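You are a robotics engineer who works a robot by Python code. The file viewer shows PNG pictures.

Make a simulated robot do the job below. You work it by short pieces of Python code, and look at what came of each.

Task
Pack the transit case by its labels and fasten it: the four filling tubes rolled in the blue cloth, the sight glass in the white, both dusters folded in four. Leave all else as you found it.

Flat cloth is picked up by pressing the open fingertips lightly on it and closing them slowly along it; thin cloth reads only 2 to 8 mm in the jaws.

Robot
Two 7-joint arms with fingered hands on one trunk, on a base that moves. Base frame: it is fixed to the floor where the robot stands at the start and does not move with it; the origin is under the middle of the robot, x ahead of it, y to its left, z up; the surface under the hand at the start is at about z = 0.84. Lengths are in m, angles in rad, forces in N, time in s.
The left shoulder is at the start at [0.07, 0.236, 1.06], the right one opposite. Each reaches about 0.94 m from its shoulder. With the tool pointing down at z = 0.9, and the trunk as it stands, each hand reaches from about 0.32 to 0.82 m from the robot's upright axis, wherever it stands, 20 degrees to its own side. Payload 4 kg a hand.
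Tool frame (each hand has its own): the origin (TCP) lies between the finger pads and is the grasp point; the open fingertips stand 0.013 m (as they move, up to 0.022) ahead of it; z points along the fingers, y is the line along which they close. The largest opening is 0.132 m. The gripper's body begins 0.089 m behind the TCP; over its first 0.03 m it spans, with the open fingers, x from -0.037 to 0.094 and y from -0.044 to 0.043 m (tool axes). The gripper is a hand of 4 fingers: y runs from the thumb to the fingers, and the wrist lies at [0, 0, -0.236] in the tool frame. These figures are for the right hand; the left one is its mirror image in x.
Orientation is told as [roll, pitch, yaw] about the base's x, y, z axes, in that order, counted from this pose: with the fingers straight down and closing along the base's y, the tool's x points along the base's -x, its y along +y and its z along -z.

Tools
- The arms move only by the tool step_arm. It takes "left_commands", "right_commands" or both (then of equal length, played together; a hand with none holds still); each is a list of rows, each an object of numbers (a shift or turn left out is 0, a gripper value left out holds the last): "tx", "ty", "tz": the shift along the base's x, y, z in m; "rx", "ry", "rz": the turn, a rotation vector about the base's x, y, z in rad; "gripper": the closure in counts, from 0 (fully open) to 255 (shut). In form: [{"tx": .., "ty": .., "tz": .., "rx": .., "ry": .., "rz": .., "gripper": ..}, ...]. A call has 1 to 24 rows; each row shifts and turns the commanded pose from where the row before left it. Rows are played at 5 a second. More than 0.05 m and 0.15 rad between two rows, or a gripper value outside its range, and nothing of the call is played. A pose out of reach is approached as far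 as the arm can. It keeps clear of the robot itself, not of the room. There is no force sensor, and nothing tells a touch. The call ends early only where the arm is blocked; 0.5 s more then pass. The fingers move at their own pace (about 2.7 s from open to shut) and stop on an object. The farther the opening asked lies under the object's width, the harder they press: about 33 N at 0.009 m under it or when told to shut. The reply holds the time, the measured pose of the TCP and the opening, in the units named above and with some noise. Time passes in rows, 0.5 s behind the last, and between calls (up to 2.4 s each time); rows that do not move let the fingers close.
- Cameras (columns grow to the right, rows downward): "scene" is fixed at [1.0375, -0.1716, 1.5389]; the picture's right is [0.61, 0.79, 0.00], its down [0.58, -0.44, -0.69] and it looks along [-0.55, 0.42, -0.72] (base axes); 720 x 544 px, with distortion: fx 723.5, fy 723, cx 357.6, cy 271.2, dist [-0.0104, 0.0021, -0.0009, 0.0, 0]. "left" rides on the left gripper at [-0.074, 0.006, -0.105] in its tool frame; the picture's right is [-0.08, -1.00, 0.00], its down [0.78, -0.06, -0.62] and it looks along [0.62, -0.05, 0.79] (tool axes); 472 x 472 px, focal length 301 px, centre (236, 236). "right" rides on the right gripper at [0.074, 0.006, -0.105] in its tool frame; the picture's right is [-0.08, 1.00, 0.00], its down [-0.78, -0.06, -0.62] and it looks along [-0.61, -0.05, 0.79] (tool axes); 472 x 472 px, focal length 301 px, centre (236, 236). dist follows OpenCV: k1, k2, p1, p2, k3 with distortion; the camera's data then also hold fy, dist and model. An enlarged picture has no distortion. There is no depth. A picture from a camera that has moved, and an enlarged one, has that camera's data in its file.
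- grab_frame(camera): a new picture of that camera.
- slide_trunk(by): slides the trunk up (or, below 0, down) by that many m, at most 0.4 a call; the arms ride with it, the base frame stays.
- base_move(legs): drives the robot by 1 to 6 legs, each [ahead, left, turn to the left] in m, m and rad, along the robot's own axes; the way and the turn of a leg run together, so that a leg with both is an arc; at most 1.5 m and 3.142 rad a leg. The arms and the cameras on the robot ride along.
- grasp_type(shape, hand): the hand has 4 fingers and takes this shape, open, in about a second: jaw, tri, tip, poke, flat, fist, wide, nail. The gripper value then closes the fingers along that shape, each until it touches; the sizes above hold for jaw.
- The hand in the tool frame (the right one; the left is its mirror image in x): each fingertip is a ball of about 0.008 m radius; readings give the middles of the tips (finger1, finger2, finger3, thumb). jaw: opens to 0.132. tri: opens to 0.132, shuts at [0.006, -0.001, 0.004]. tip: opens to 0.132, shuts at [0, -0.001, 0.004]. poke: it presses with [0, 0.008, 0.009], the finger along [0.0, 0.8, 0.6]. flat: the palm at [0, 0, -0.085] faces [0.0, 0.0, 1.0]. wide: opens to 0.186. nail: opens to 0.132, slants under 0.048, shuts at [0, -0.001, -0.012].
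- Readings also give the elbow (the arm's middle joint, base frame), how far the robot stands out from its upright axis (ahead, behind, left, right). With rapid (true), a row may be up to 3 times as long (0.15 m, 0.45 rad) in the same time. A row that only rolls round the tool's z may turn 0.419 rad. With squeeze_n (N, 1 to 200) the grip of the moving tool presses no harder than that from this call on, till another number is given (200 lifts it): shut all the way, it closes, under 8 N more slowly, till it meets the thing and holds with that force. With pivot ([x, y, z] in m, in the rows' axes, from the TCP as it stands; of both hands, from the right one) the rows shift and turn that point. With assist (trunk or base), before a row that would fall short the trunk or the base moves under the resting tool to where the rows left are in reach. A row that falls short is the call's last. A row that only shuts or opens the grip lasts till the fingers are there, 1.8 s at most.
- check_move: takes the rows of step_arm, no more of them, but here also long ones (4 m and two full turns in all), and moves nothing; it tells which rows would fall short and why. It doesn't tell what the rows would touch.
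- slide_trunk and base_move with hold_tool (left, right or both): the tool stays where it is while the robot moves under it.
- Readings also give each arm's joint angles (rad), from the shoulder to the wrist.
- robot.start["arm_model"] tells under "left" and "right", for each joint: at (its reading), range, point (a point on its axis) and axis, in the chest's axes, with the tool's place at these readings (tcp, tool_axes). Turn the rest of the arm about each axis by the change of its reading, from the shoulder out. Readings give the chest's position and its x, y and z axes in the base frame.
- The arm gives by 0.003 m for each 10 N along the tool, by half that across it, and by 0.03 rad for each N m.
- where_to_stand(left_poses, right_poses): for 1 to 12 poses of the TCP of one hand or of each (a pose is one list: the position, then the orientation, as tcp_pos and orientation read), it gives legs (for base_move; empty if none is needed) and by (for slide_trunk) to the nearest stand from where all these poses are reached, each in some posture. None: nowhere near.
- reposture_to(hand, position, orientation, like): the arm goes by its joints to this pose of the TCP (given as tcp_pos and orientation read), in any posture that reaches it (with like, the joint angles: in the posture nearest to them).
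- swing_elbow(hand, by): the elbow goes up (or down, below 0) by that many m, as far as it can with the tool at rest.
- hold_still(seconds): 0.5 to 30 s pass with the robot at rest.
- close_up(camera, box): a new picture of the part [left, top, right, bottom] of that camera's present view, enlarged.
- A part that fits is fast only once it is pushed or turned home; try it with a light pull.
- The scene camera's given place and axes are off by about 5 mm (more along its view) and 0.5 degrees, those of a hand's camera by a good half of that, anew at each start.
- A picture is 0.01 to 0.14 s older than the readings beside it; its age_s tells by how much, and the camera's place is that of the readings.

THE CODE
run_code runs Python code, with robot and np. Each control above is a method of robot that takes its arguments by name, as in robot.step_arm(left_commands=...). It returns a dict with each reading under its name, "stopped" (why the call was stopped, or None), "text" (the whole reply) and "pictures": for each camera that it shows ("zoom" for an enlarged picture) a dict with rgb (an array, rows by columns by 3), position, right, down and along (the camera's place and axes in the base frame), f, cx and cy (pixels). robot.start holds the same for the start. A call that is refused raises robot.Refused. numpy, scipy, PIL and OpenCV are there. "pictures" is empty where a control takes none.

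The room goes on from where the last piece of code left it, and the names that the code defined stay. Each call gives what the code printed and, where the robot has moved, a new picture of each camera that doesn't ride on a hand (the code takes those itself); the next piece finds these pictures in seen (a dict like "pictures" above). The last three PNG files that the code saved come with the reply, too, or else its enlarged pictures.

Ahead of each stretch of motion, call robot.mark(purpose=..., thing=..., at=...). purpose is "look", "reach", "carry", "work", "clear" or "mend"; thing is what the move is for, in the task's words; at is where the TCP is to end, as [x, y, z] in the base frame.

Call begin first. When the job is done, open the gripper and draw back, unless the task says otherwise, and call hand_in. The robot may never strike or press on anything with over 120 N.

Request:
begin()

```text
The code runs in /workdir/runs/start0.
clock: 0.0
left_tcp_pos: [0.4293, 0.318, 1.0707]
left_orientation: [-0.002, 0.0, 0.001]
left_finger_gap: 0.1317
left_shape: jaw
left_fingertips: [[-0.0229, 0.0742, 0.0049], [-0.0008, 0.0737, 0.0054], [0.0229, 0.0741, 0.0052], [-0.0001, -0.0761, 0.004]]
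left_joint angles: [-0.148, 2.557, 0.536, 1.859, -1.405, 0.984, -2.4]
left_elbow: [0.1428, 0.4141, 1.3523]
right_tcp_pos: [0.4098, -0.0224, 1.0812]
right_orientation: [0.001, 0.002, 0.0]
right_finger_gap: 0.1316
right_shape: jaw
right_fingertips: [[0.0228, 0.0745, 0.0046], [0.0001, 0.0745, 0.0046], [-0.0229, 0.0742, 0.0048], [0.0006, -0.0744, 0.004]]
right_joint angles: [2.601, 0.218, -1.822, 1.703, -1.461, 0.99, 1.408]
right_elbow: [0.2538, -0.2796, 1.3521]
trunk travel left (down, up): [-0.54, 0.4]
robot x, y, heading: [0.0021, -0.0004, -0.0]
stands out: [0.53, 0.288, 0.498, 0.344]
chest position: [0.0032, 0.001, 1.0599]
chest axes: [[1.0, 0.0, -0.0026], [0.0, 1.0, -0.001], [0.0026, 0.001, 1.0]]
at 0 s; pictures: scene
```

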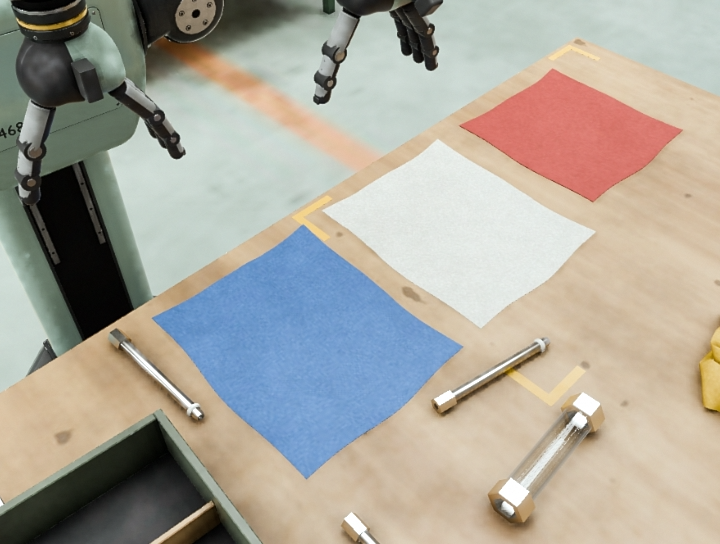

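```python
from PIL import Image
print({k:(v if k not in('pictures',) else list(v)) for k,v in robot.start.items()})
P={}
for c in ['scene','left','right']:
    r=robot.grab_frame(camera=c)
    p=r['pictures'][c]; P[c]=p
    print(c,{k:v for k,v in p.items() if k!='rgb'})
    Image.fromarray(p['rgb']).resize((p['rgb'].shape[1]*2,p['rgb'].shape[0]*2),Image.LANCZOS).save(c+'.png')
```

```text
{'stopped': None, 'text': 'clock: 0.0\nleft_tcp_pos: [0.4293, 0.318, 1.0707]\nleft_orientation: [-0.002, 0.0, 0.001]\nleft_finger_gap: 0.1317\nleft_shape: jaw\nleft_fingertips: [[-0.0229, 0.0742, 0.0049], [-0.0008, 0.0737, 0.0054], [0.0229, 0.0741, 0.0052], [-0.0001, -0.0761, 0.004]]\nleft_joint angles: [-0.148, 2.557, 0.536, 1.859, -1.405, 0.984, -2.4]\nleft_elbow: [0.1428, 0.4141, 1.3523]\nright_tcp_pos: [0.4098, -0.0224, 1.0812]\nright_orientation: [0.001, 0.002, 0.0]\nright_finger_gap: 0.1316\nright_shape: jaw\nright_fingertips: [[0.0228, 0.0745, 0.0046], [0.0001, 0.0745, 0.0046], [-0.0229, 0.0742, 0.0048], [0.0006, -0.0744, 0.004]]\nright_joint angles: [2.601, 0.218, -1.822, 1.703, -1.461, 0.99, 1.408]\nright_elbow: [0.2538, -0.2796, 1.3521]\ntrunk travel left (down, up): [-0.54, 0.4]\nrobot x, y, heading: [0.0021, -0.0004, -0.0]\nstands out: [0.53, 0.288, 0.498, 0.344]\nchest position: [0.0032, 0.001, 1.0599]\nchest axes: [[1.0, 0.0, -0.0026], [0.0, 1.0, -0.001], [0.0026, 0.001, 1.0]]', 'clock': 0.0, 'left_tcp_pos': [0.4293, 0.318, 1.0707], 'left_orientation': [-0.002, 0.0, 0.001], 'left_finger_gap': 0.1317, 'left_shape': 'jaw', 'left_fingertips': [[-0.0229, 0.0742, 0.0049], [-0.0008, 0.0737, 0.0054], [0.0229, 0.0741, 0.0052], [-0.0001, -0.0761, 0.004]], 'left_joint angles': [-0.148, 2.557, 0.536, 1.859, -1.405, 0.984, -2.4], 'left_elbow': [0.1428, 0.4141, 1.3523], 'right_tcp_pos':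 [0.4098, -0.0224, 1.0812], 'right_orientation': [0.001, 0.002, 0.0], 'right_finger_gap': 0.1316, 'right_shape': 'jaw', 'right_fingertips': [[0.0228, 0.0745, 0.0046], [0.0001, 0.0745, 0.0046], [-0.0229, 0.0742, 0.0048], [0.0006, -0.0744, 0.004]], 'right_joint angles': [2.601, 0.218, -1.822, 1.703, -1.461, 0.99, 1.408], 'right_elbow': [0.2538, -0.2796, 1.3521], 'trunk travel left (down, up)': [-0.54, 0.4], 'robot x, y, heading': [0.0021, -0.0004, -0.0], 'stands out': [0.53, 0.288, 0.498, 0.344], 'chest position': [0.0032, 0.001, 1.0599], 'chest axes': [[1.0, 0.0, -0.0026], [0.0, 1.0, -0.001], [0.0026, 0.001, 1.0]], 'pictures': ['scene', 'right', 'left'], 'arm_model': {'left': {'at': [-0.14905, 2.55726, 0.53564, 1.85843, -1.40569, 0.98454, -2.4], 'range': [[-1.15192, 2.96706], [-0.40143, 2.56563], [-2.56563, 2.56563], [0.03491, 2.51327], [-1.46608, 1.46608], [-2.00713, 2.00713], [-3.00197, 3.00197]], 'point': [[0.0672, 0.1612, 0.0006], [0.0672, 0.2345, 0.0007], [0.0799, 0.2919, 0.0867], [0.1375, 0.4124, 0.2923], [0.379, 0.267, 0.2939], [0.4233, 0.3153, 0.2507], [0.4236, 0.3154, 0.1957]], 'axis': [[0.0, -1.0, -0.001], [0.9893, 0.0001, -0.1458], [-0.1217, -0.5508, -0.8257], [0.4357, 0.7179, -0.543], [-0.3697, -0.4073, -0.8351], [-0.7379, 0.6749, -0.0025], [-0.0044, -0.0011, 1.0]], 'slides': [False, False, False, False, False, False, False], 'tcp': [0.4244, 0.3156, 0.0144], 'tool_axes': [[-1.0, -0.0008, -0.0044], [-0.0008, 1.0, 0.0011], [0.0044, 0.0011, -1.0]]}, 'right': {'at': [2.60072, 0.21817, -1.82212, 1.70396, -1.46049, 0.98978, 1.40883], 'range': [[-1.15192, 2.96706], [-0.40143, 2.56563], [-2.56563, 2.56563], [0.03491, 2.51327], [-1.46608, 1.46608], [-2.00713, 2.00713], [-3.00197, 3.00197]], 'point': [[0.0672, -0.1633, 0.0003], [0.0672, -0.2366, 0.0002], [0.1194, -0.2592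, 0.0876], [0.2512, -0.2823, 0.293], [0.3386, -0.0145, 0.3029], [0.4035, -0.025, 0.2601], [0.4037, -0.025, 0.2051]], 'axis': [[0.0, -1.0, -0.001], [0.8586, 0.0005, -0.5127], [0.5005, -0.2172, 0.838], [-0.804, 0.2422, 0.543], [0.5387, -0.0898, 0.8377], [0.1616, 0.9869, 0.0018], [0.0036, 0.0013, -1.0]], 'slides': [False, False, False, False, False, False, False], 'tcp': [0.4043, -0.0247, 0.0237], 'tool_axes': [[-1.0, 0.0003, -0.0036], [0.0003, 1.0, 0.0013], [0.0036, 0.0013, -1.0]]}}}
scene {'position': array([ 1.0375, -0.1716,  1.5389]), 'right': array([0.6071, 0.7947, 0.    ]), 'down': array([ 0.5756, -0.4398, -0.6894]), 'along': array([-0.5478,  0.4185, -0.7244]), 'f': 723.5, 'cx': 357.6, 'cy': 271.2, 'fy': 723.0, 'dist': array([-0.0104,  0.0021, -0.0009,  0.    ,  0.    ]), 'model': 'radial', 'age_s': 0.1}
left {'position': array([0.5042, 0.3243, 1.1756]), 'right': array([ 0.0777, -0.9969,  0.001 ]), 'down': array([-0.7846, -0.0605,  0.6171]), 'along': array([-0.6151, -0.0488, -0.7869]), 'f': 300.9, 'cx': 236.0, 'cy': 236.0, 'age_s': 0.102}
right {'position': array([ 0.3358, -0.0185,  1.1862]), 'right': array([ 0.0771,  0.9971, -0.0011]), 'down': array([ 0.7867, -0.0601,  0.6145]), 'along': array([ 0.6126, -0.0482, -0.7889]), 'f': 300.9, 'cx': 236.0, 'cy': 236.0, 'age_s': 0.101}
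at 0 s; pictures: scene.png, left.png, right.png
```

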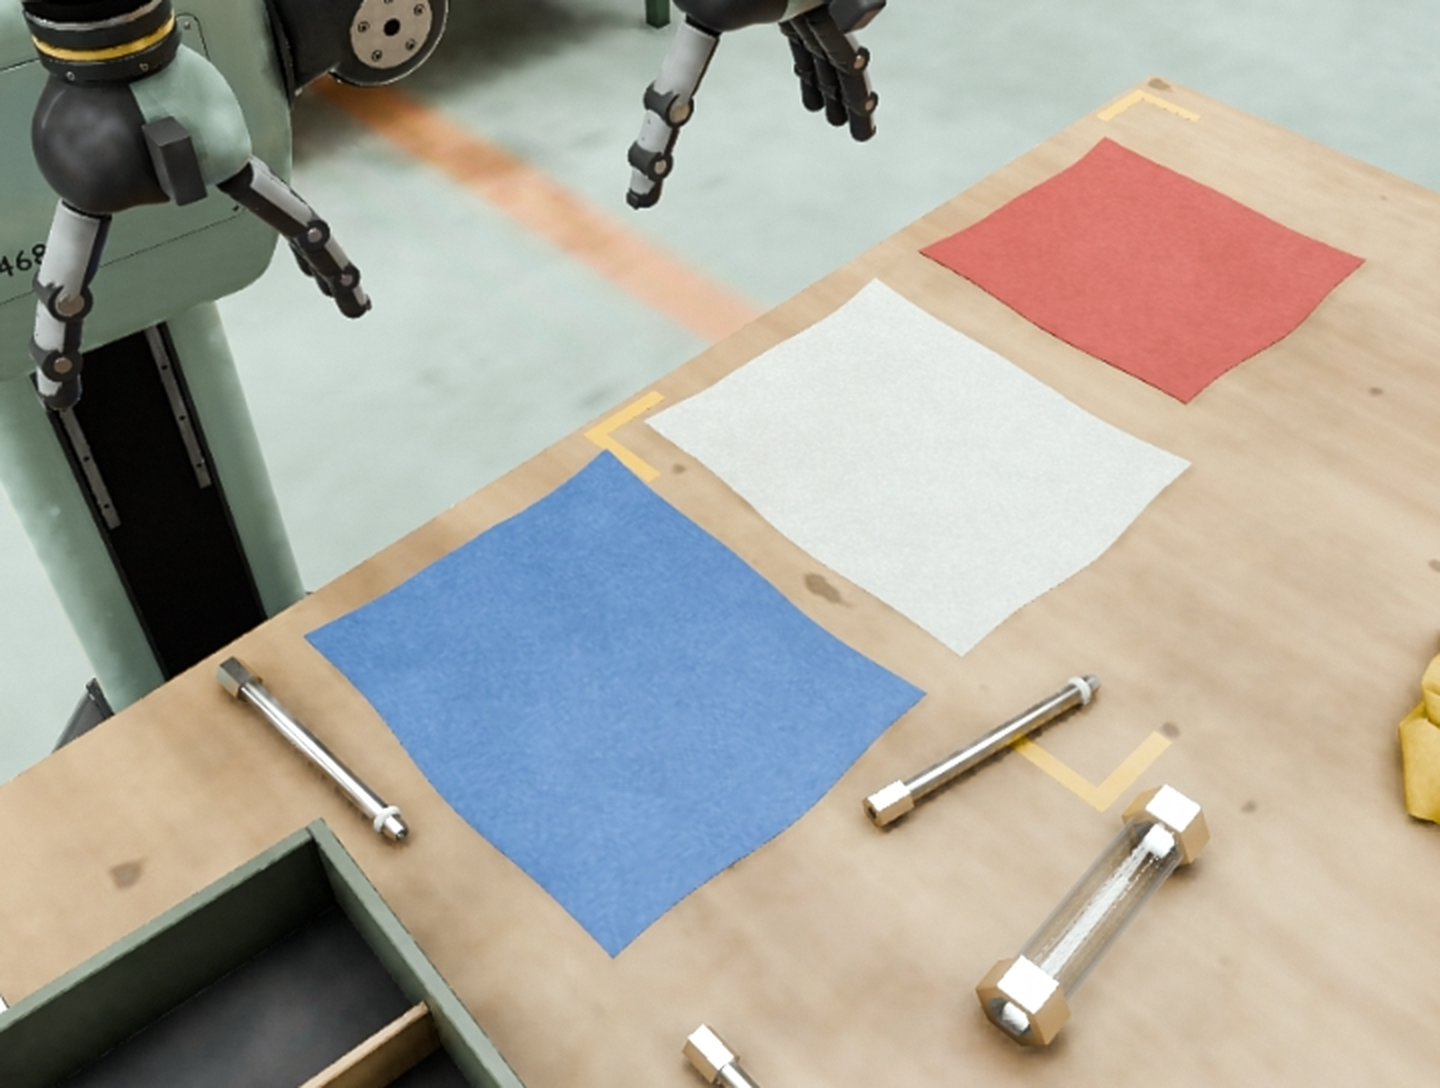

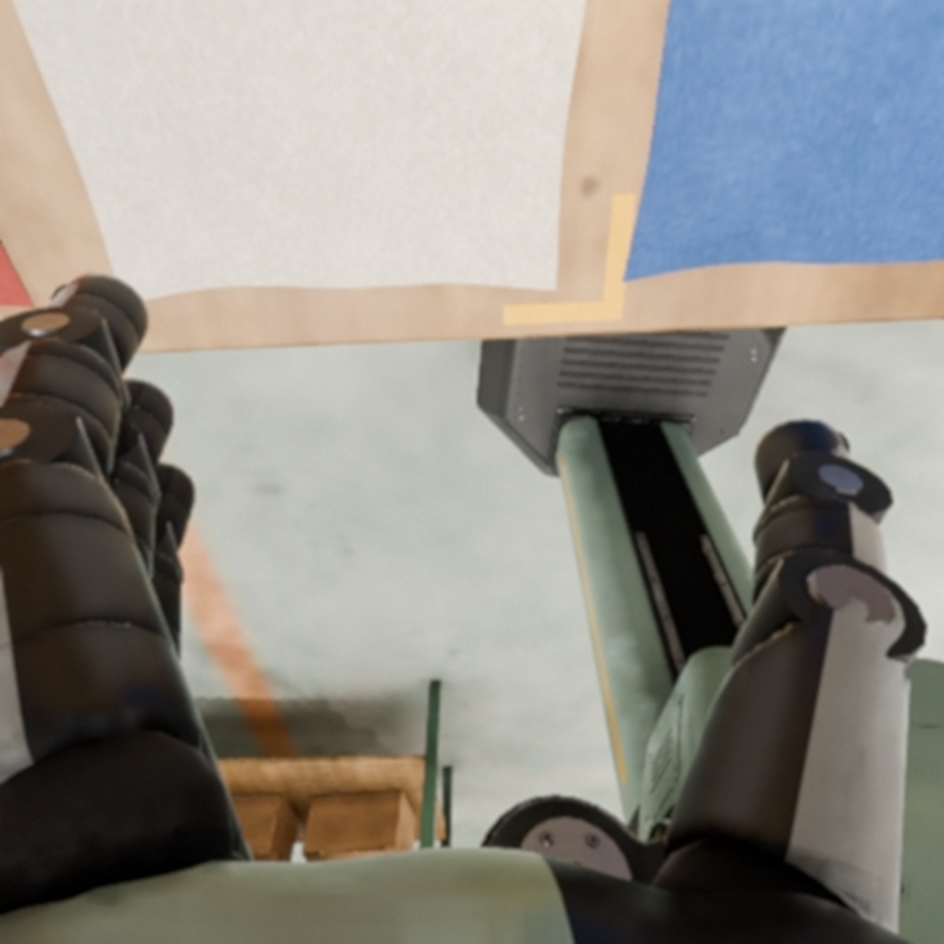

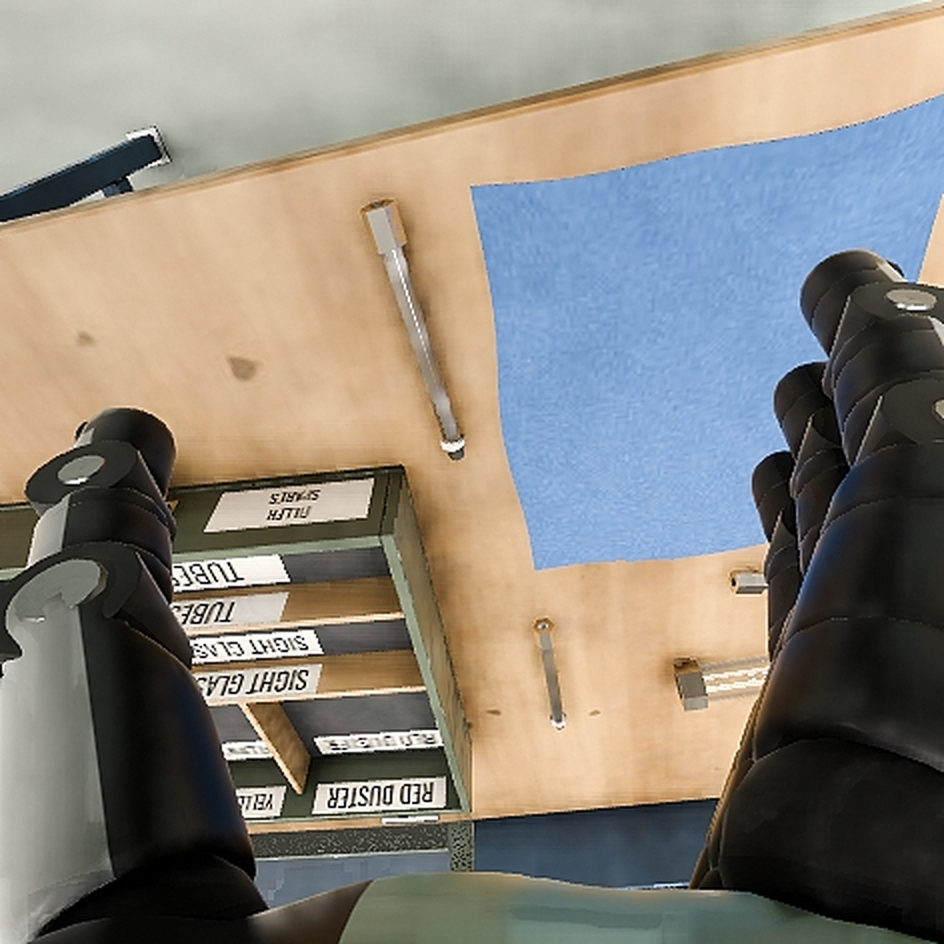

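```python
import cv2, numpy as np
from scipy.spatial.transform import Rotation as Rot
from PIL import Image, ImageDraw
np.set_printoptions(precision=4,suppress=True,linewidth=160)
def proj(p,X):
    X=np.asarray(X,float); d=X-p['position']
    z=d@p['along']; x=d@p['right']/z; y=d@p['down']/z
    if 'dist' in p and p['dist'] is not None:
        k1,k2,p1,p2,k3=p['dist']; r2=x*x+y*y; s=1+k1*r2+k2*r2*r2+k3*r2**3
        x,y=x*s+2*p1*x*y+p2*(r2+2*x*x), y*s+p1*(r2+2*y*y)+2*p2*x*y
    u=p['cx']+p['f']*x; v=p['cy']+p.get('fy',p['f'])*y
    u=np.where(z>0.01,u,-1e4); v=np.where(z>0.01,v,-1e4)
    return np.stack([u,v],-1)
def ray(p,u,v):
    x=(u-p['cx'])/p['f']; y=(v-p['cy'])/p.get('fy',p['f'])
    if 'dist' in p and p['dist'] is not None:
        xy=cv2.undistortPoints(np.array([[[x,y]]],float),np.eye(3),np.array(p['dist'],float))[0,0]; x,y=xy
    d=p['along']+x*p['right']+y*p['down']; return d/np.linalg.norm(d)
def unp(p,u,v,z=0.84):
    d=ray(p,u,v); return p['position']+d*(z-p['position'][2])/d[2]
def tri(obs):
    A=np.zeros((3,3));b=np.zeros(3)
    for p,u,v in obs:
        d=ray(p,u,v);M=np.eye(3)-np.outer(d,d);A+=M;b+=M@p['position']
    X=np.linalg.solve(A,b)
    return X,[float(np.linalg.norm(np.cross(X-p['position'],ray(p,u,v)))) for p,u,v in obs]
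def ortho(p,xr,yr,z=0.84,s=1000,grid=0.05,name=None):
    # picture up = +x, picture left = +y
    H=int((xr[1]-xr[0])*s);W=int((yr[1]-yr[0])*s)
    xs=xr[1]-(np.arange(H)+.5)/s; ys=yr[1]-(np.arange(W)+.5)/s
    X=np.stack([np.repeat(xs[:,None],W,1),np.repeat(ys[None],H,0),np.full((H,W),z)],-1)
    uv=proj(p,X).astype(np.float32)
    im=cv2.remap(p['rgb'],uv[...,0]-0.5,uv[...,1]-0.5,cv2.INTER_CUBIC)
    if grid:
        ov=im.copy()
        for x in np.arange(np.ceil(xr[0]/grid),np.floor(xr[1]/grid)+1)*grid:
            r=int((xr[1]-x)*s); cv2.line(ov,(0,r),(W,r),(0,255,0),1); 
        for y in np.arange(np.ceil(yr[0]/grid),np.floor(yr[1]/grid)+1)*grid:
            c=int((yr[1]-y)*s); cv2.line(ov,(c,0),(c,H),(0,255,0),1)
        im=cv2.addWeighted(ov,0.35,im,0.65,0)
        for x in np.arange(np.ceil(xr[0]/grid),np.floor(xr[1]/grid)+1)*grid:
            cv2.putText(im,'%.2f'%x,(2,int((xr[1]-x)*s)-2),0,0.42,(255,0,255),1)
        for y in np.arange(np.ceil(yr[0]/grid),np.floor(yr[1]/grid)+1)*grid:
            cv2.putText(im,'%.2f'%y,(int((yr[1]-y)*s)+2,12),0,0.42,(255,0,255),1)
    if name: Image.fromarray(im).save(name)
    return im
def save(p,name,k=2,rot=False):
    im=Image.fromarray(p['rgb']); im=im.resize((int(im.width*k),int(im.height*k)),Image.LANCZOS)
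    if rot: im=im.rotate(180)
    im.save(name)
def grab(c): return robot.grab_frame(camera=c)['pictures'][c]
def zoom(c,box): return robot.close_up(camera=c,box=list(box))['pictures']['zoom']
S=P['scene'];R=P['right'];L=P['left']
print(tri([(S,305/2,636/2),(R,471/2,186/2)]))
print(tri([(S,614/2,958/2),(R,535/2,569/2)]))
print(tri([(S,608/2,450/2),(L,626/2,281/2)]))
print(tri([(S,645/2,421/2),(L,556/2,290/2)]))
print('case corner',tri([(S,321/2,819/2),(R,388/2,535/2)]))
ortho(S,(0.2,1.1),(-0.45,1.1),name='o1.png',s=900);
ortho(R,(0.2,1.2),(-0.6,0.5),name='o2.png',s=900);
z=zoom('right',(60,220,260,460)); save(z,'z.png',k=1.5,rot=True); print(z['rgb'].shape)
```

```text
(array([ 0.4135, -0.0234,  0.8363]), [0.002053095497819234, 0.002053095497819216])
(array([0.7145, 0.0065, 0.8371]), [0.0015020866992802478, 0.001502086699280256])
(array([0.3867, 0.2275, 0.8378]), [0.001743954022093733, 0.0017439540220937021])
(array([0.3782, 0.2663, 0.8381]), [0.0013879269058038892, 0.0013879269058037463])
case corner (array([ 0.5953, -0.0887,  0.9121]), [0.0031265835577635494, 0.0031265835577635585])
(472, 472, 3)
at 0 s; pictures: o1.png, o2.png, z.png
```

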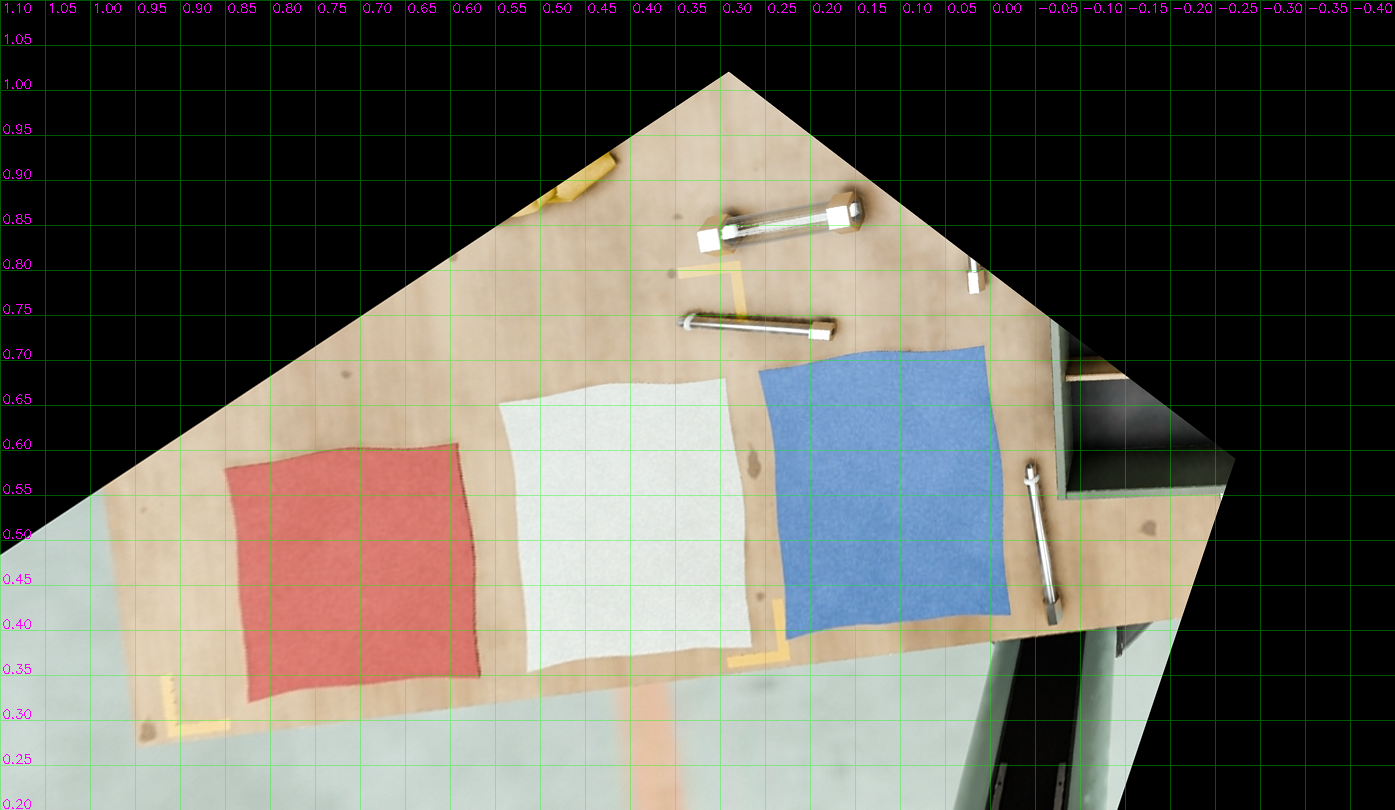

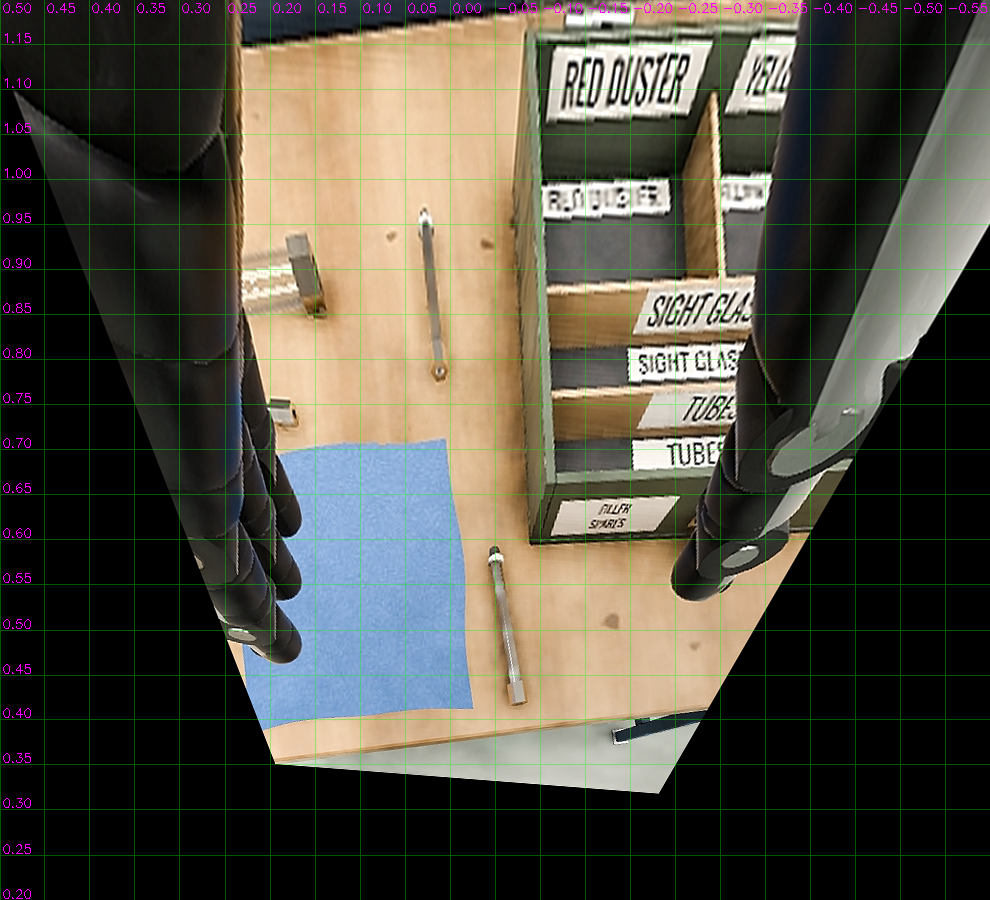

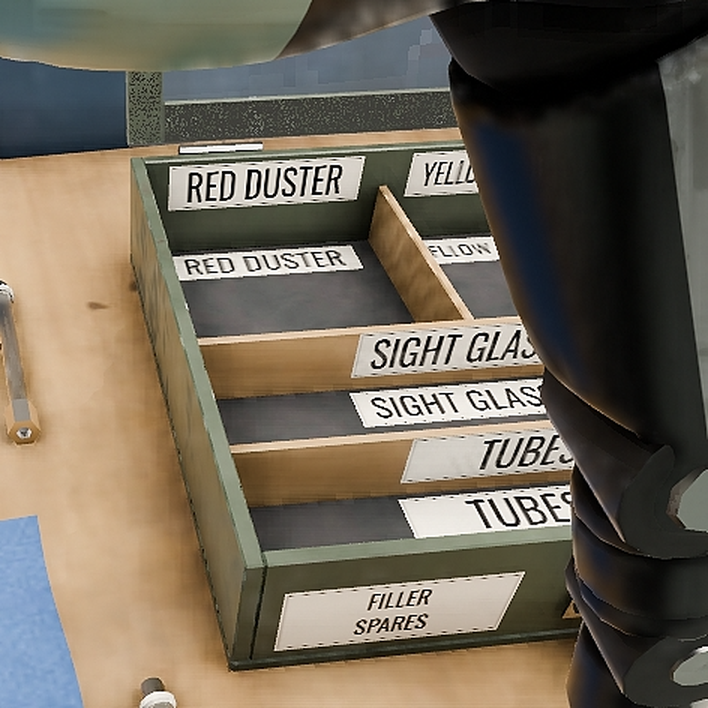

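```python
R0=np.diag([-1.,1,-1])
def ori(roll=0,pitch=0,yaw=0): return Rot.from_euler('xyz',[roll,pitch,yaw])   # turn counted from the down pose
def D(yaw,tilt=0,tdir=0):
    """yaw (deg) about z, then lean the fingers by tilt (deg) toward azimuth tdir (deg)"""
    a=np.radians(tdir); ax=np.array([np.sin(a),-np.cos(a),0])
    return Rot.from_rotvec(ax*np.radians(tilt))*Rot.from_euler('z',np.radians(yaw))
def axes(r): return r.as_matrix()@R0
last=dict(robot.start)
cmd={}
def sync(h=None,r=None):
    r=r or last
    for k in ([h] if h else ['left','right']):
        g=cmd[k][2] if k in cmd else 0
        cmd[k]=[np.array(r[k+'_tcp_pos']),ori(*r[k+'_orientation']),g]
sync()
def show(r=None,hs=('left','right')):
    r=r or last
    print('t',r['clock'],'stopped',r['stopped'])
    for h in hs:
        print(' ',h,np.array(r[h+'_tcp_pos']),np.degrees(r[h+'_orientation']).round(1),'gap',r[h+'_finger_gap'],'err',(np.array(r[h+'_tcp_pos'])-cmd[h][0]).round(4),'q',r[h+'_joint angles'])
def seg(a,b,n):
    (p0,r0,g0),(p1,r1,g1)=a,b
    rv=(r1*r0.inv()).as_rotvec()
    return [[p0+(p1-p0)*(i/n),Rot.from_rotvec(rv*(i/n))*r0,g0+(g1-g0)*(i/n)] for i in range(1,n+1)]
def need(a,b,v,w):
    return max(1,int(np.ceil(np.linalg.norm(b[0]-a[0])/v-1e-6)),int(np.ceil((b[1]*a[1].inv()).magnitude()/w-1e-6)))
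def fill(a,wp):
    wp=list(wp)+[None]*(3-len(wp))
    return [a[0] if wp[0] is None else np.array(wp[0],float),a[1] if wp[1] is None else wp[1],a[2] if wp[2] is None else wp[2]]
def plan(left=None,right=None,v=0.04,w=0.14):
    W={h:x for h,x in(('left',left),('right',right)) if x is not None}
    cur={h:cmd[h] for h in W}; out={h:[] for h in W}
    N=len(next(iter(W.values())))
    for i in range(N):
        vi=v[i] if np.ndim(v) else v
        tg={h:fill(cur[h],W[h][i]) for h in W}
        n=max(need(cur[h],tg[h],vi,w) for h in W)
        for h in W: out[h]+=seg(cur[h],tg[h],n); cur[h]=tg[h]
    return out
def torows(h,poses,start=None):
    a=start or cmd[h]; rows=[]
    for b in poses:
        d=b[0]-a[0]; rv=(b[1]*a[1].inv()).as_rotvec()
        row=dict(tx=d[0],ty=d[1],tz=d[2],rx=rv[0],ry=rv[1],rz=rv[2])
        if abs(b[2]-a[2])>1e-6: row['gripper']=int(round(b[2]))
        rows.append({k:(float(x) if k!='gripper' else x) for k,x in row.items()}); a=b
    return rows
def play(out,**kw):
    global last
    n=len(next(iter(out.values()))); nch=int(np.ceil(n/24)); sz=int(np.ceil(n/nch))
    for i in range(0,n,sz):
        args={h+'_commands':torows(h,out[h][i:i+sz]) for h in out}
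        r=robot.step_arm(**args,**kw); last=r
        for h in out: cmd[h]=list(out[h][i:i+sz][-1])
        if r['stopped']:
            print('STOPPED',r['stopped']); print(r['text']); 
            for h in out: sync(h)
            raise RuntimeError('stopped')
    return r
def go(left=None,right=None,v=0.04,w=0.14,**kw): return play(plan(left,right,v,w),**kw)
def chk(left=None,right=None):
    W={h:x for h,x in(('left',left),('right',right)) if x is not None}
    args={}
    for h in W:
        cur=cmd[h];ps=[]
        for wp in W[h]: cur=fill(cur,wp); ps.append(cur)
        args[h+'_commands']=torows(h,ps)
    r=robot.check_move(**args); print(r['text']); return r
r=chk(left=[([0.46,0.36,1.16],D(85)),([0.52,0.40,1.24],D(170,15,0))],right=[([0.45,-0.15,1.18],D(0,8,0)),([0.52,-0.27,1.24],D(0,15,0))])
print(r.keys())
```

```text
left hand would fall short: row 1, 2 (row 1: joint 2, 5 at its end (1 is at the shoulder); short by 0.091 m and 1.292 rad; another posture of the arm reaches the last pose; with assist the robot looks for a place from which the rows are in reach)
right hand would fall short: row 2 (row 2: joint 1, 5 at its end (1 is at the shoulder); short by 0.131 m and 0.105 rad; the last pose is in reach with the trunk moved by 0.05 m; with assist the robot looks for a place from which the rows are in reach)
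left fingertips at the last pose, as now bent (base frame): [[0.486, 0.33, 1.228], [0.508, 0.326, 1.234], [0.53, 0.322, 1.239], [0.533, 0.473, 1.241]]
right fingertips at the last pose, as now bent (base frame): [[0.498, -0.197, 1.23], [0.52, -0.197, 1.236], [0.543, -0.197, 1.242], [0.52, -0.346, 1.237]]
dict_keys(['stopped', 'text', 'left hand would fall short', 'right hand would fall short', 'left fingertips at the last pose, as now bent (base frame)', 'right fingertips at the last pose, as now bent (base frame)', 'pictures'])
at 0 s; pictures: scene
```

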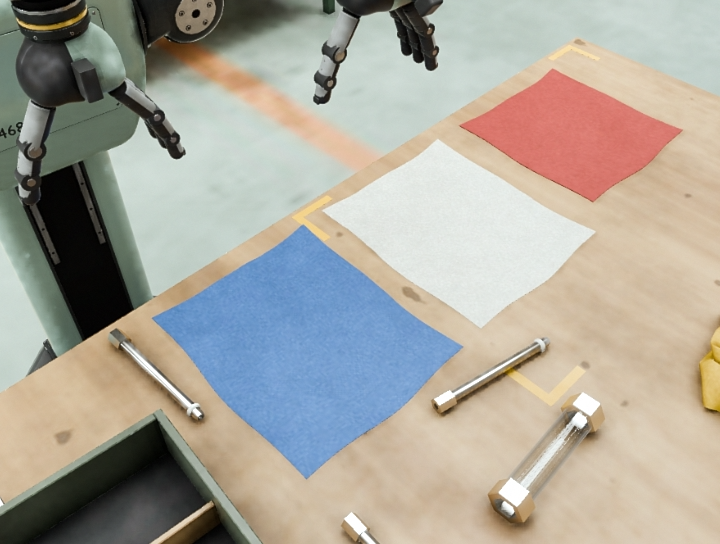

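```python
AM=robot.start['arm_model']
def rotm(a,t):
    K=np.array([[0,-a[2],a[1]],[a[2],0,-a[0]],[-a[1],a[0],0]]); return np.eye(3)+np.sin(t)*K+(1-np.cos(t))*K@K
class Arm:
    def __init__(s,h):
        m=AM[h]; s.q0=np.array(m['at']); s.lim=np.array(m['range']); s.pt=np.array(m['point']); s.ax=np.array(m['axis']); s.ax/=np.linalg.norm(s.ax,axis=1)[:,None]
        s.tcp=np.array(m['tcp']); s.T=Rot.from_matrix(np.array(m['tool_axes']).T).as_matrix()
    def fk(s,q):
        Rm=np.eye(3);t=np.zeros(3);ps=[];axs=[]
        for i in range(7):
            ps.append(Rm@s.pt[i]+t);axs.append(Rm@s.ax[i])
            Ri=rotm(s.ax[i],q[i]-s.q0[i]); t=Rm@(s.pt[i]-Ri@s.pt[i])+t; Rm=Rm@Ri
        return Rm@s.tcp+t,Rm@s.T,np.array(ps),np.array(axs)
    def ik(s,p,Rt,q,it=60,center=0.0):
        q=np.array(q,float)
        for k in range(it):
            x,Rm,ps,axs=s.fk(q)
            e=np.r_[p-x,0.3*Rot.from_matrix(Rt@Rm.T).as_rotvec()]
            if np.linalg.norm(e)<2e-4 and (center==0 or k>15): break
            J=np.r_[np.cross(axs,x-ps).T,0.3*axs.T]
            act=np.ones(7,bool)
            mid=s.lim.mean(1);hw=(s.lim[:,1]-s.lim[:,0])/2
            for _ in range(3):
                Ja=J*act; Ji=Ja.T@np.linalg.inv(Ja@Ja.T+1e-4*np.eye(6))
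                dq=Ji@e
                if center and k<it-10: dq+=(np.eye(7)-Ji@Ja)@(-center*((q-mid)/hw)**5*act)
                bad=((q>=s.lim[:,1]-1e-6)&(dq>0))|((q<=s.lim[:,0]+1e-6)&(dq<0))
                if not bad.any(): break
                act&=~bad
            dq*=min(1,0.4/max(1e-9,np.abs(dq).max()))
            q=np.clip(q+dq,s.lim[:,0],s.lim[:,1])
        x,Rm,ps,axs=s.fk(q)
        return q,np.linalg.norm(np.r_[p-x,0.3*Rot.from_matrix(Rt@Rm.T).as_rotvec()])
    def margin(s,q): return np.minimum(q-s.lim[:,0],s.lim[:,1]-q)
ARM={h:Arm(h) for h in AM}
for h in ARM:
    x,Rm,ps,axs=ARM[h].fk(np.zeros(7)); print(h,x,'\n',Rm,'\n',ps,'\n',axs)
rng=np.random.default_rng(0)
def sols(h,p,r,chest,n=20):
    A=ARM[h];out=[]
    for i in range(n):
        q,e=A.ik(np.array(p)-chest,axes(r),rng.uniform(A.lim[:,0],A.lim[:,1]),it=70,center=0.3)
        if e<2e-3 and not any(np.abs(q-o).max()<0.3 for o in out): out.append(q)
    return out
for zc in [1.06,1.2,1.3,1.4]:
    for h,p in (('right',[0.55,-0.1,0.85]),('left',[0.55,0.2,0.85])):
        for q in sols(h,p,D(90),np.array([0,0,zc])):
            print(zc,h,q.round(2),'margin',ARM[h].margin(q).min().round(2),'elbow',(ARM[h].fk(q)[2][3]+[0,0,zc]).round(2))
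```

```text
left [ 0.0699  0.2356 -0.9416] 
 [[ 0.0001  1.      0.0029]
 [ 1.     -0.0001  0.0011]
 [ 0.0011  0.0029 -1.    ]] 
 [[ 0.0672  0.1612  0.0006]
 [ 0.0672  0.2345  0.0007]
 [ 0.0675  0.2346 -0.1035]
 [ 0.0996  0.2349 -0.3465]
 [ 0.069   0.2352 -0.6268]
 [ 0.0693  0.2353 -0.7053]
 [ 0.0694  0.2354 -0.7603]] 
 [[ 0.     -1.     -0.001 ]
 [ 1.     -0.      0.0027]
 [-0.0028 -0.001   1.    ]
 [-0.0002 -1.     -0.0011]
 [ 1.     -0.0002  0.0028]
 [-0.0002 -1.     -0.0011]
 [-0.0029 -0.0011  1.    ]]
right [ 0.0697 -0.2354 -0.9421] 
 [[-0.0001  1.      0.0025]
 [ 1.      0.0001  0.001 ]
 [ 0.001   0.0025 -1.    ]] 
 [[ 0.0672 -0.1633  0.0003]
 [ 0.0672 -0.2366  0.0002]
 [ 0.0675 -0.2364 -0.104 ]
 [ 0.0995 -0.2361 -0.3471]
 [ 0.0689 -0.2358 -0.6273]
 [ 0.069  -0.2358 -0.7057]
 [ 0.0692 -0.2356 -0.7607]] 
 [[ 0.     -1.     -0.001 ]
 [-1.     -0.     -0.0026]
 [ 0.0026  0.0011 -1.    ]
 [-0.     -1.     -0.0011]
 [-1.      0.     -0.0025]
 [ 0.     -1.     -0.0011]
 [ 0.0025  0.001  -1.    ]]
1.06 right [ 2.11  0.32 -2.06  1.62 -1.24  0.49 -0.31] margin 0.23 elbow [ 0.37 -0.32  1.22]
1.06 left [-1.09  2.57  1.15  1.67 -1.39  0.39 -0.53] margin 0.0 elbow [0.34 0.4  1.19]
1.06 left [ 2.16  0.53 -2.15  1.7  -1.25  0.47 -0.48] margin 0.21 elbow [0.34 0.39 1.22]
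1.2 right [ 1.78  0.33 -2.01  1.57 -1.2   0.2  -0.34] margin 0.27 elbow [ 0.4  -0.32  1.26]
1.2 left [ 1.85  0.55 -2.13  1.66 -1.14  0.2  -0.48] margin 0.33 elbow [0.37 0.39 1.27]
1.3 right [ 0.35 -0.17 -0.13  1.55 -0.31 -1.94 -2.67] margin 0.06 elbow [ 0.21 -0.17  0.99]
1.3 right [ 0.49  0.06 -0.63  1.48  0.87 -2.01  2.87] margin 0.0 elbow [ 0.25 -0.24  1.01]
1.3 right [ 1.42  0.34 -1.78  1.39 -1.3  -0.09 -0.53] margin 0.17 elbow [ 0.4  -0.32  1.24]
1.3 left [ 0.4   0.16 -0.4   1.58  0.74 -2.01  2.77] margin 0.0 elbow [0.23 0.28 0.99]
1.3 left [ 1.41  0.58 -1.77  1.48 -1.28 -0.1  -0.68] margin 0.19 elbow [0.37 0.4  1.25]
1.3 left [ 0.37 -0.21  0.26  1.58 -0.73 -2.   -2.63] margin 0.0 elbow [0.22 0.17 0.99]
1.4 right [ 0.4  -0.11 -0.45  1.22  0.96 -1.66  2.64] margin 0.29 elbow [ 0.23 -0.18  1.1 ]
1.4 right [ 0.34 -0.1  -0.13  1.3  -0.58 -1.67 -2.41] margin 0.3 elbow [ 0.21 -0.2   1.09]
1.4 right [ 1.34  0.23 -2.02  1.19 -1.03 -0.03 -0.57] margin 0.44 elbow [ 0.4  -0.29  1.31]
1.4 right [ 0.46 -0.17 -0.44  1.1   1.29 -1.63  2.31] margin 0.17 elbow [ 0.25 -0.17  1.11]
1.4 right [ 1.11  0.28 -1.55  1.11 -1.27 -0.34 -0.8 ] margin 0.2 elbow [ 0.37 -0.3   1.25]
1.4 right [ 0.41 -0.11 -0.06  1.21 -0.98 -1.66 -2.07] margin 0.29 elbow [ 0.23 -0.2   1.1 ]
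1.4 left [ 1.3   0.48 -1.93  1.28 -1.05 -0.09 -0.76] margin 0.42 elbow [0.37 0.37 1.31]
1.4 left [ 0.3  -0.05  0.08  1.37 -0.59 -1.69 -2.62] margin 0.31 elbow [0.2  0.22 1.08]
1.4 left [ 0.37 -0.05  0.18  1.27 -1.06 -1.7  -2.24] margin 0.31 elbow [0.22 0.22 1.09]
1.4 left [ 1.08  0.51 -1.49  1.21 -1.25 -0.33 -0.94] margin 0.21 elbow [0.35 0.38 1.25]
1.4 left [ 0.38 -0.   -0.31  1.27  1.06 -1.7   2.38] margin 0.31 elbow [0.22 0.23 1.09]
at 0 s; pictures: none, as the robot has not moved
```

```python
robot.mark(purpose='look',thing='transit case',at=[0.41,-0.02,1.28])
last=robot.slide_trunk(by=0.2); sync(); show(); print(last['chest position'],last['stands out'])
R1=grab('right'); save(R1,'r.png',rot=True)
r=chk(right=[([0.50,-0.25,1.26],D(0,15,0))])
ch=np.array(last['chest position'])
for p,r_ in (([0.52,0.45,1.2],D(170,15,0)),([0.52,0.45,1.2],D(150,20,0))):
    for q in sols('left',p,r_,ch): print(q.round(2),ARM['left'].margin(q).min().round(2))
    print()
```

```text
t 3.0 stopped None
  left [0.4303 0.3179 1.2709] [-0.1  0.1  0.1] gap 0.1317 err [0. 0. 0.] q [-0.148, 2.557, 0.534, 1.861, -1.403, 0.986, -2.398]
  right [ 0.4104 -0.0215  1.2808] [-0.1  0.2  0. ] gap 0.1316 err [0. 0. 0.] q [2.599, 0.218, -1.819, 1.705, -1.463, 0.988, 1.41]
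[0.0034, 0.0016, 1.2601] [0.531, 0.288, 0.498, 0.344]
every row is in reach
right fingertips at the last pose, as now bent (base frame): [[0.478, -0.178, 1.25], [0.5, -0.178, 1.257], [0.522, -0.178, 1.263], [0.499, -0.327, 1.257]]
[-0.16  2.37  0.21  1.78 -1.06  0.62  0.46] 0.2
[ 2.49 -0.2   2.    1.76  1.17  0.58  1.43] 0.2
[ 2.76  1.01 -2.46  1.71 -1.47  0.43  0.33] 0.0

[ 2.79  1.11 -2.41  1.79 -1.47  0.33  0.02] 0.0
[ 2.54 -0.2   2.03  1.85  1.09  0.5   0.99] 0.2
at 3 s; pictures: scene, r.png
```

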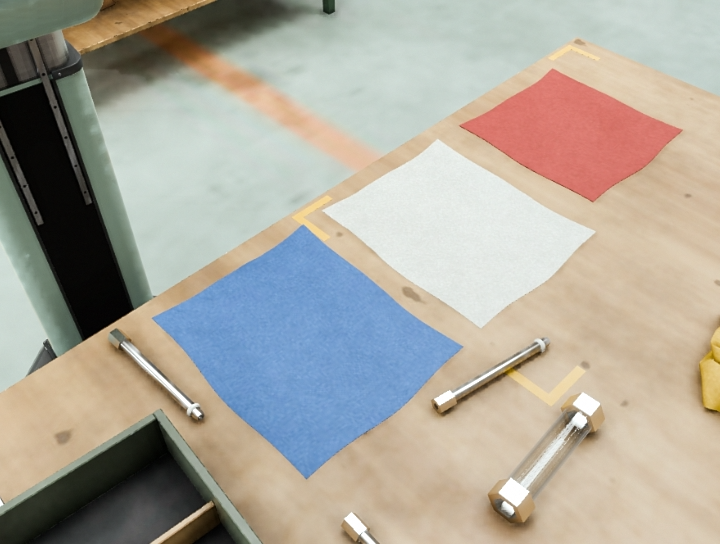

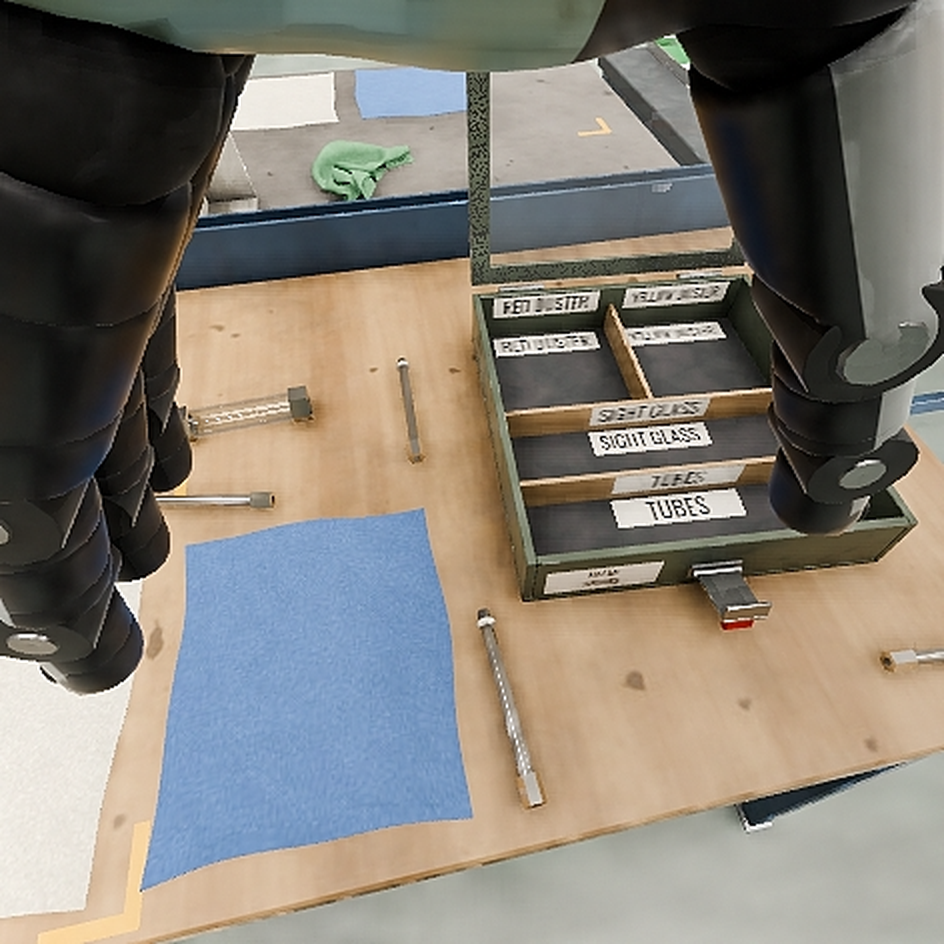

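```python
ortho(R1,(0.3,1.25),(-0.7,0.45),name='o2.png',s=1000,z=0.838);
def rbox(b): # box given in the rotated 2x picture
    return (472-b[2]/2,472-b[3]/2,472-b[0]/2,472-b[1]/2)
z=zoom('right',rbox((660,520,820,680))); save(z,'z.png',k=2,rot=True); Zl=z
z=zoom('right',rbox((450,40,790,380))); save(z,'z2.png',k=2,rot=True)
```

```text
at 3 s; pictures: o2.png, z.png, z2.png
```

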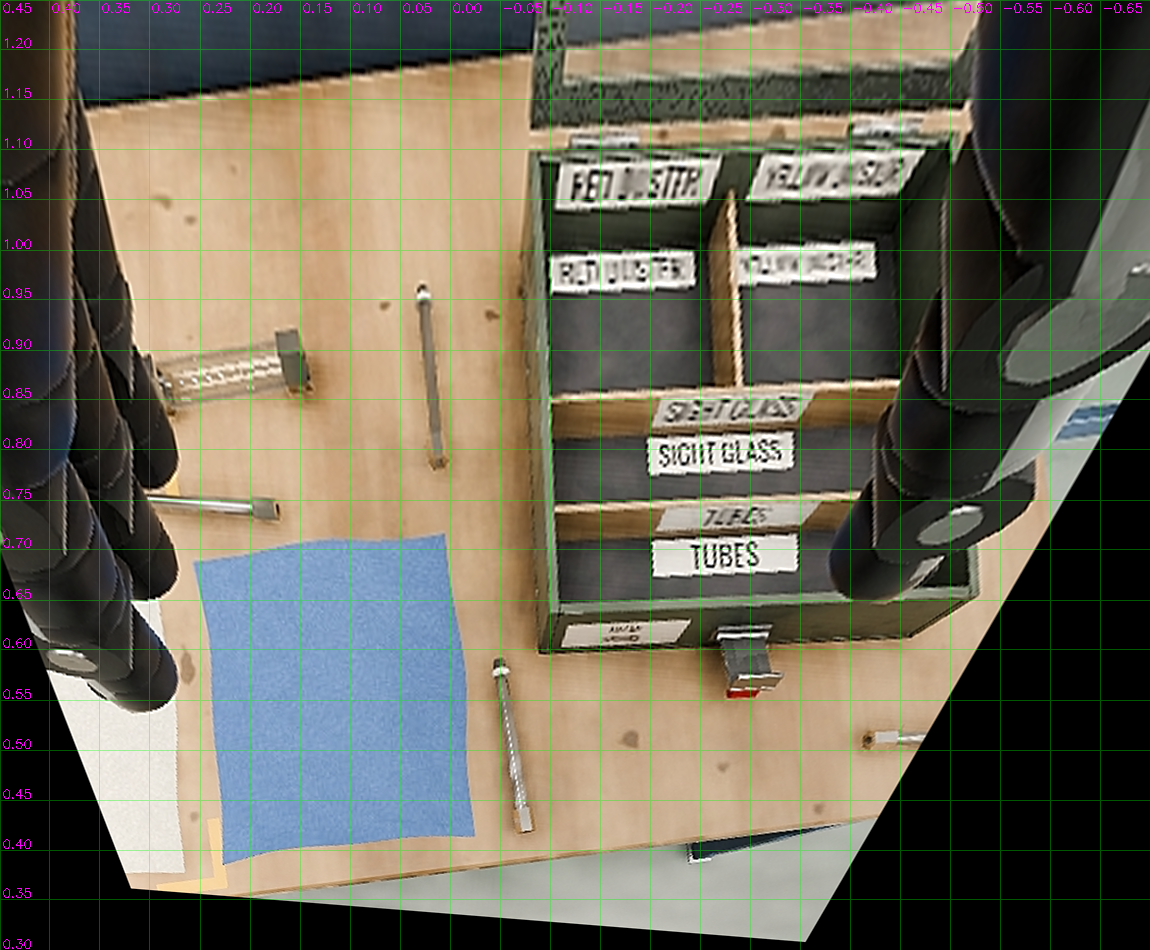

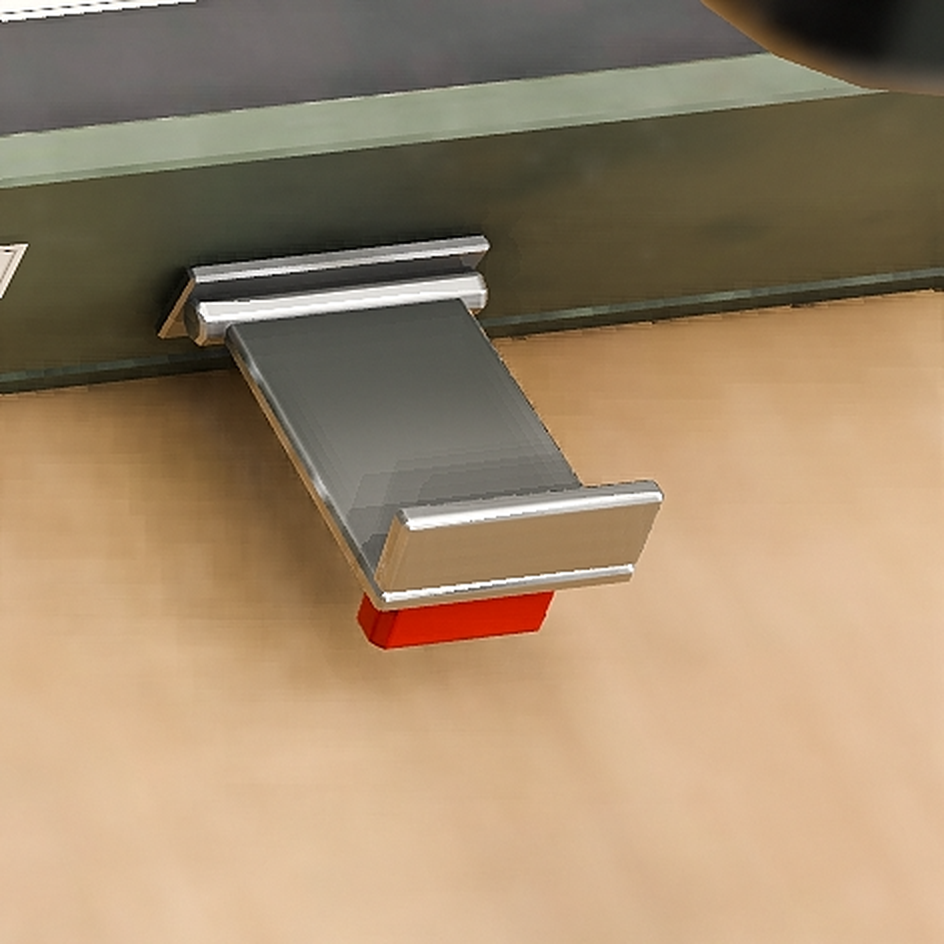

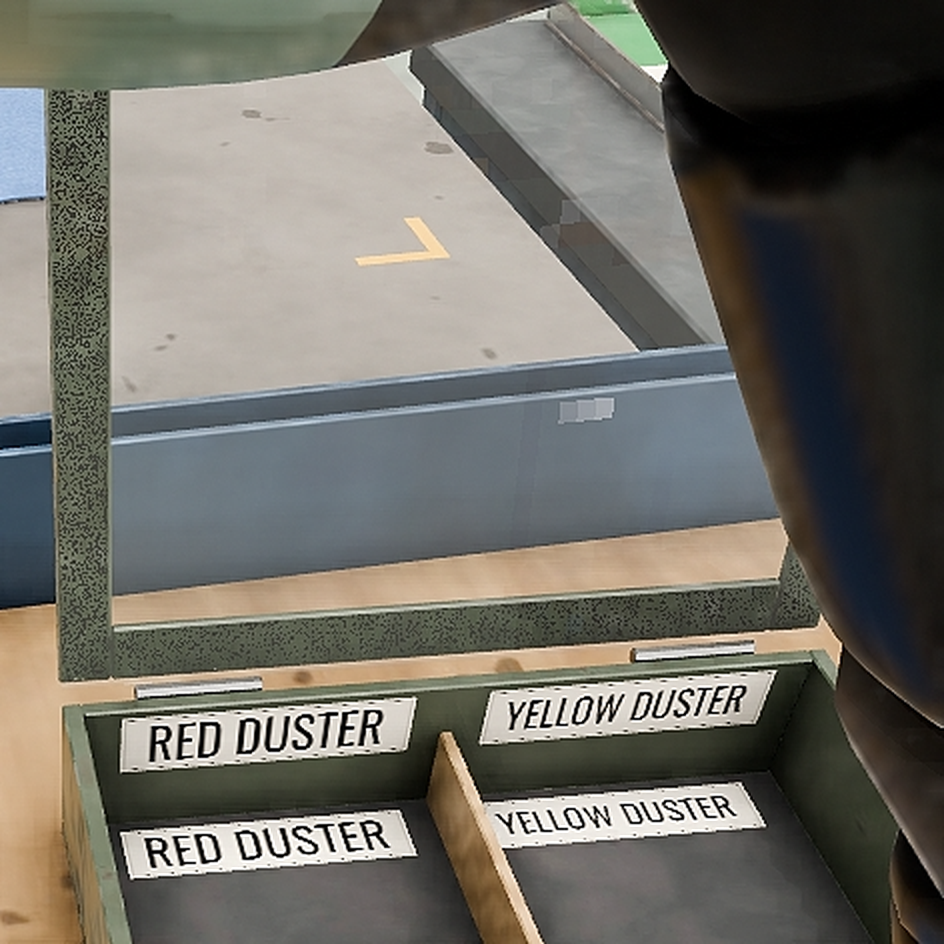

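```python
def rp(u,v): return (472-u/2,472-v/2)
L1=grab('left'); save(L1,'l.png')
print('leg foot',unp(R1,*rp(757,820),0.0), unp(R,150/2,148/2,0.0), tri([(R1,*rp(748,831)),(R,157/2,128/2)]))
print('case FL top',tri([(R1,*rp(529,564)),(R,388/2,535/2),(S,321/2,819/2)]))
print('case FL bot',tri([(R1,*rp(524,601)),(R,402/2,466/2)]))
for n,uv in dict(FL=(529,564),FR=(916,522),BL=(473,296),BR=(750,276)).items(): print(n,unp(R1,*rp(*uv),0.912))
z=zoom('scene',(90,315,220,435)); save(z,'z.png',k=1.5); Z1=z
z=zoom('scene',(420,325,620,535)); save(z,'z2.png',k=1.5); Z2=z
print(z['rgb'].shape)
```

```text
leg foot [ 0.4827 -0.6071  0.    ] [ 0.4925 -0.6008 -0.    ] (array([ 0.4742, -0.6219, -0.0975]), [0.00033541231069353464, 0.0003354123106935114])
case FL top (array([ 0.5959, -0.089 ,  0.9126]), [0.0009386695793051681, 0.0030607255220842324, 0.0033076099292849714])
case FL bot (array([ 0.5975, -0.0904,  0.837 ]), [7.443682794139527e-05, 7.443682794138084e-05])
FL [ 0.5971 -0.0897  0.912 ]
FR [ 0.6131 -0.4586  0.912 ]
BL [ 0.9929 -0.0713  0.912 ]
BR [ 1.0083 -0.4453  0.912 ]
(546, 720, 3)
at 3 s; pictures: l.png, z.png, z2.png
```

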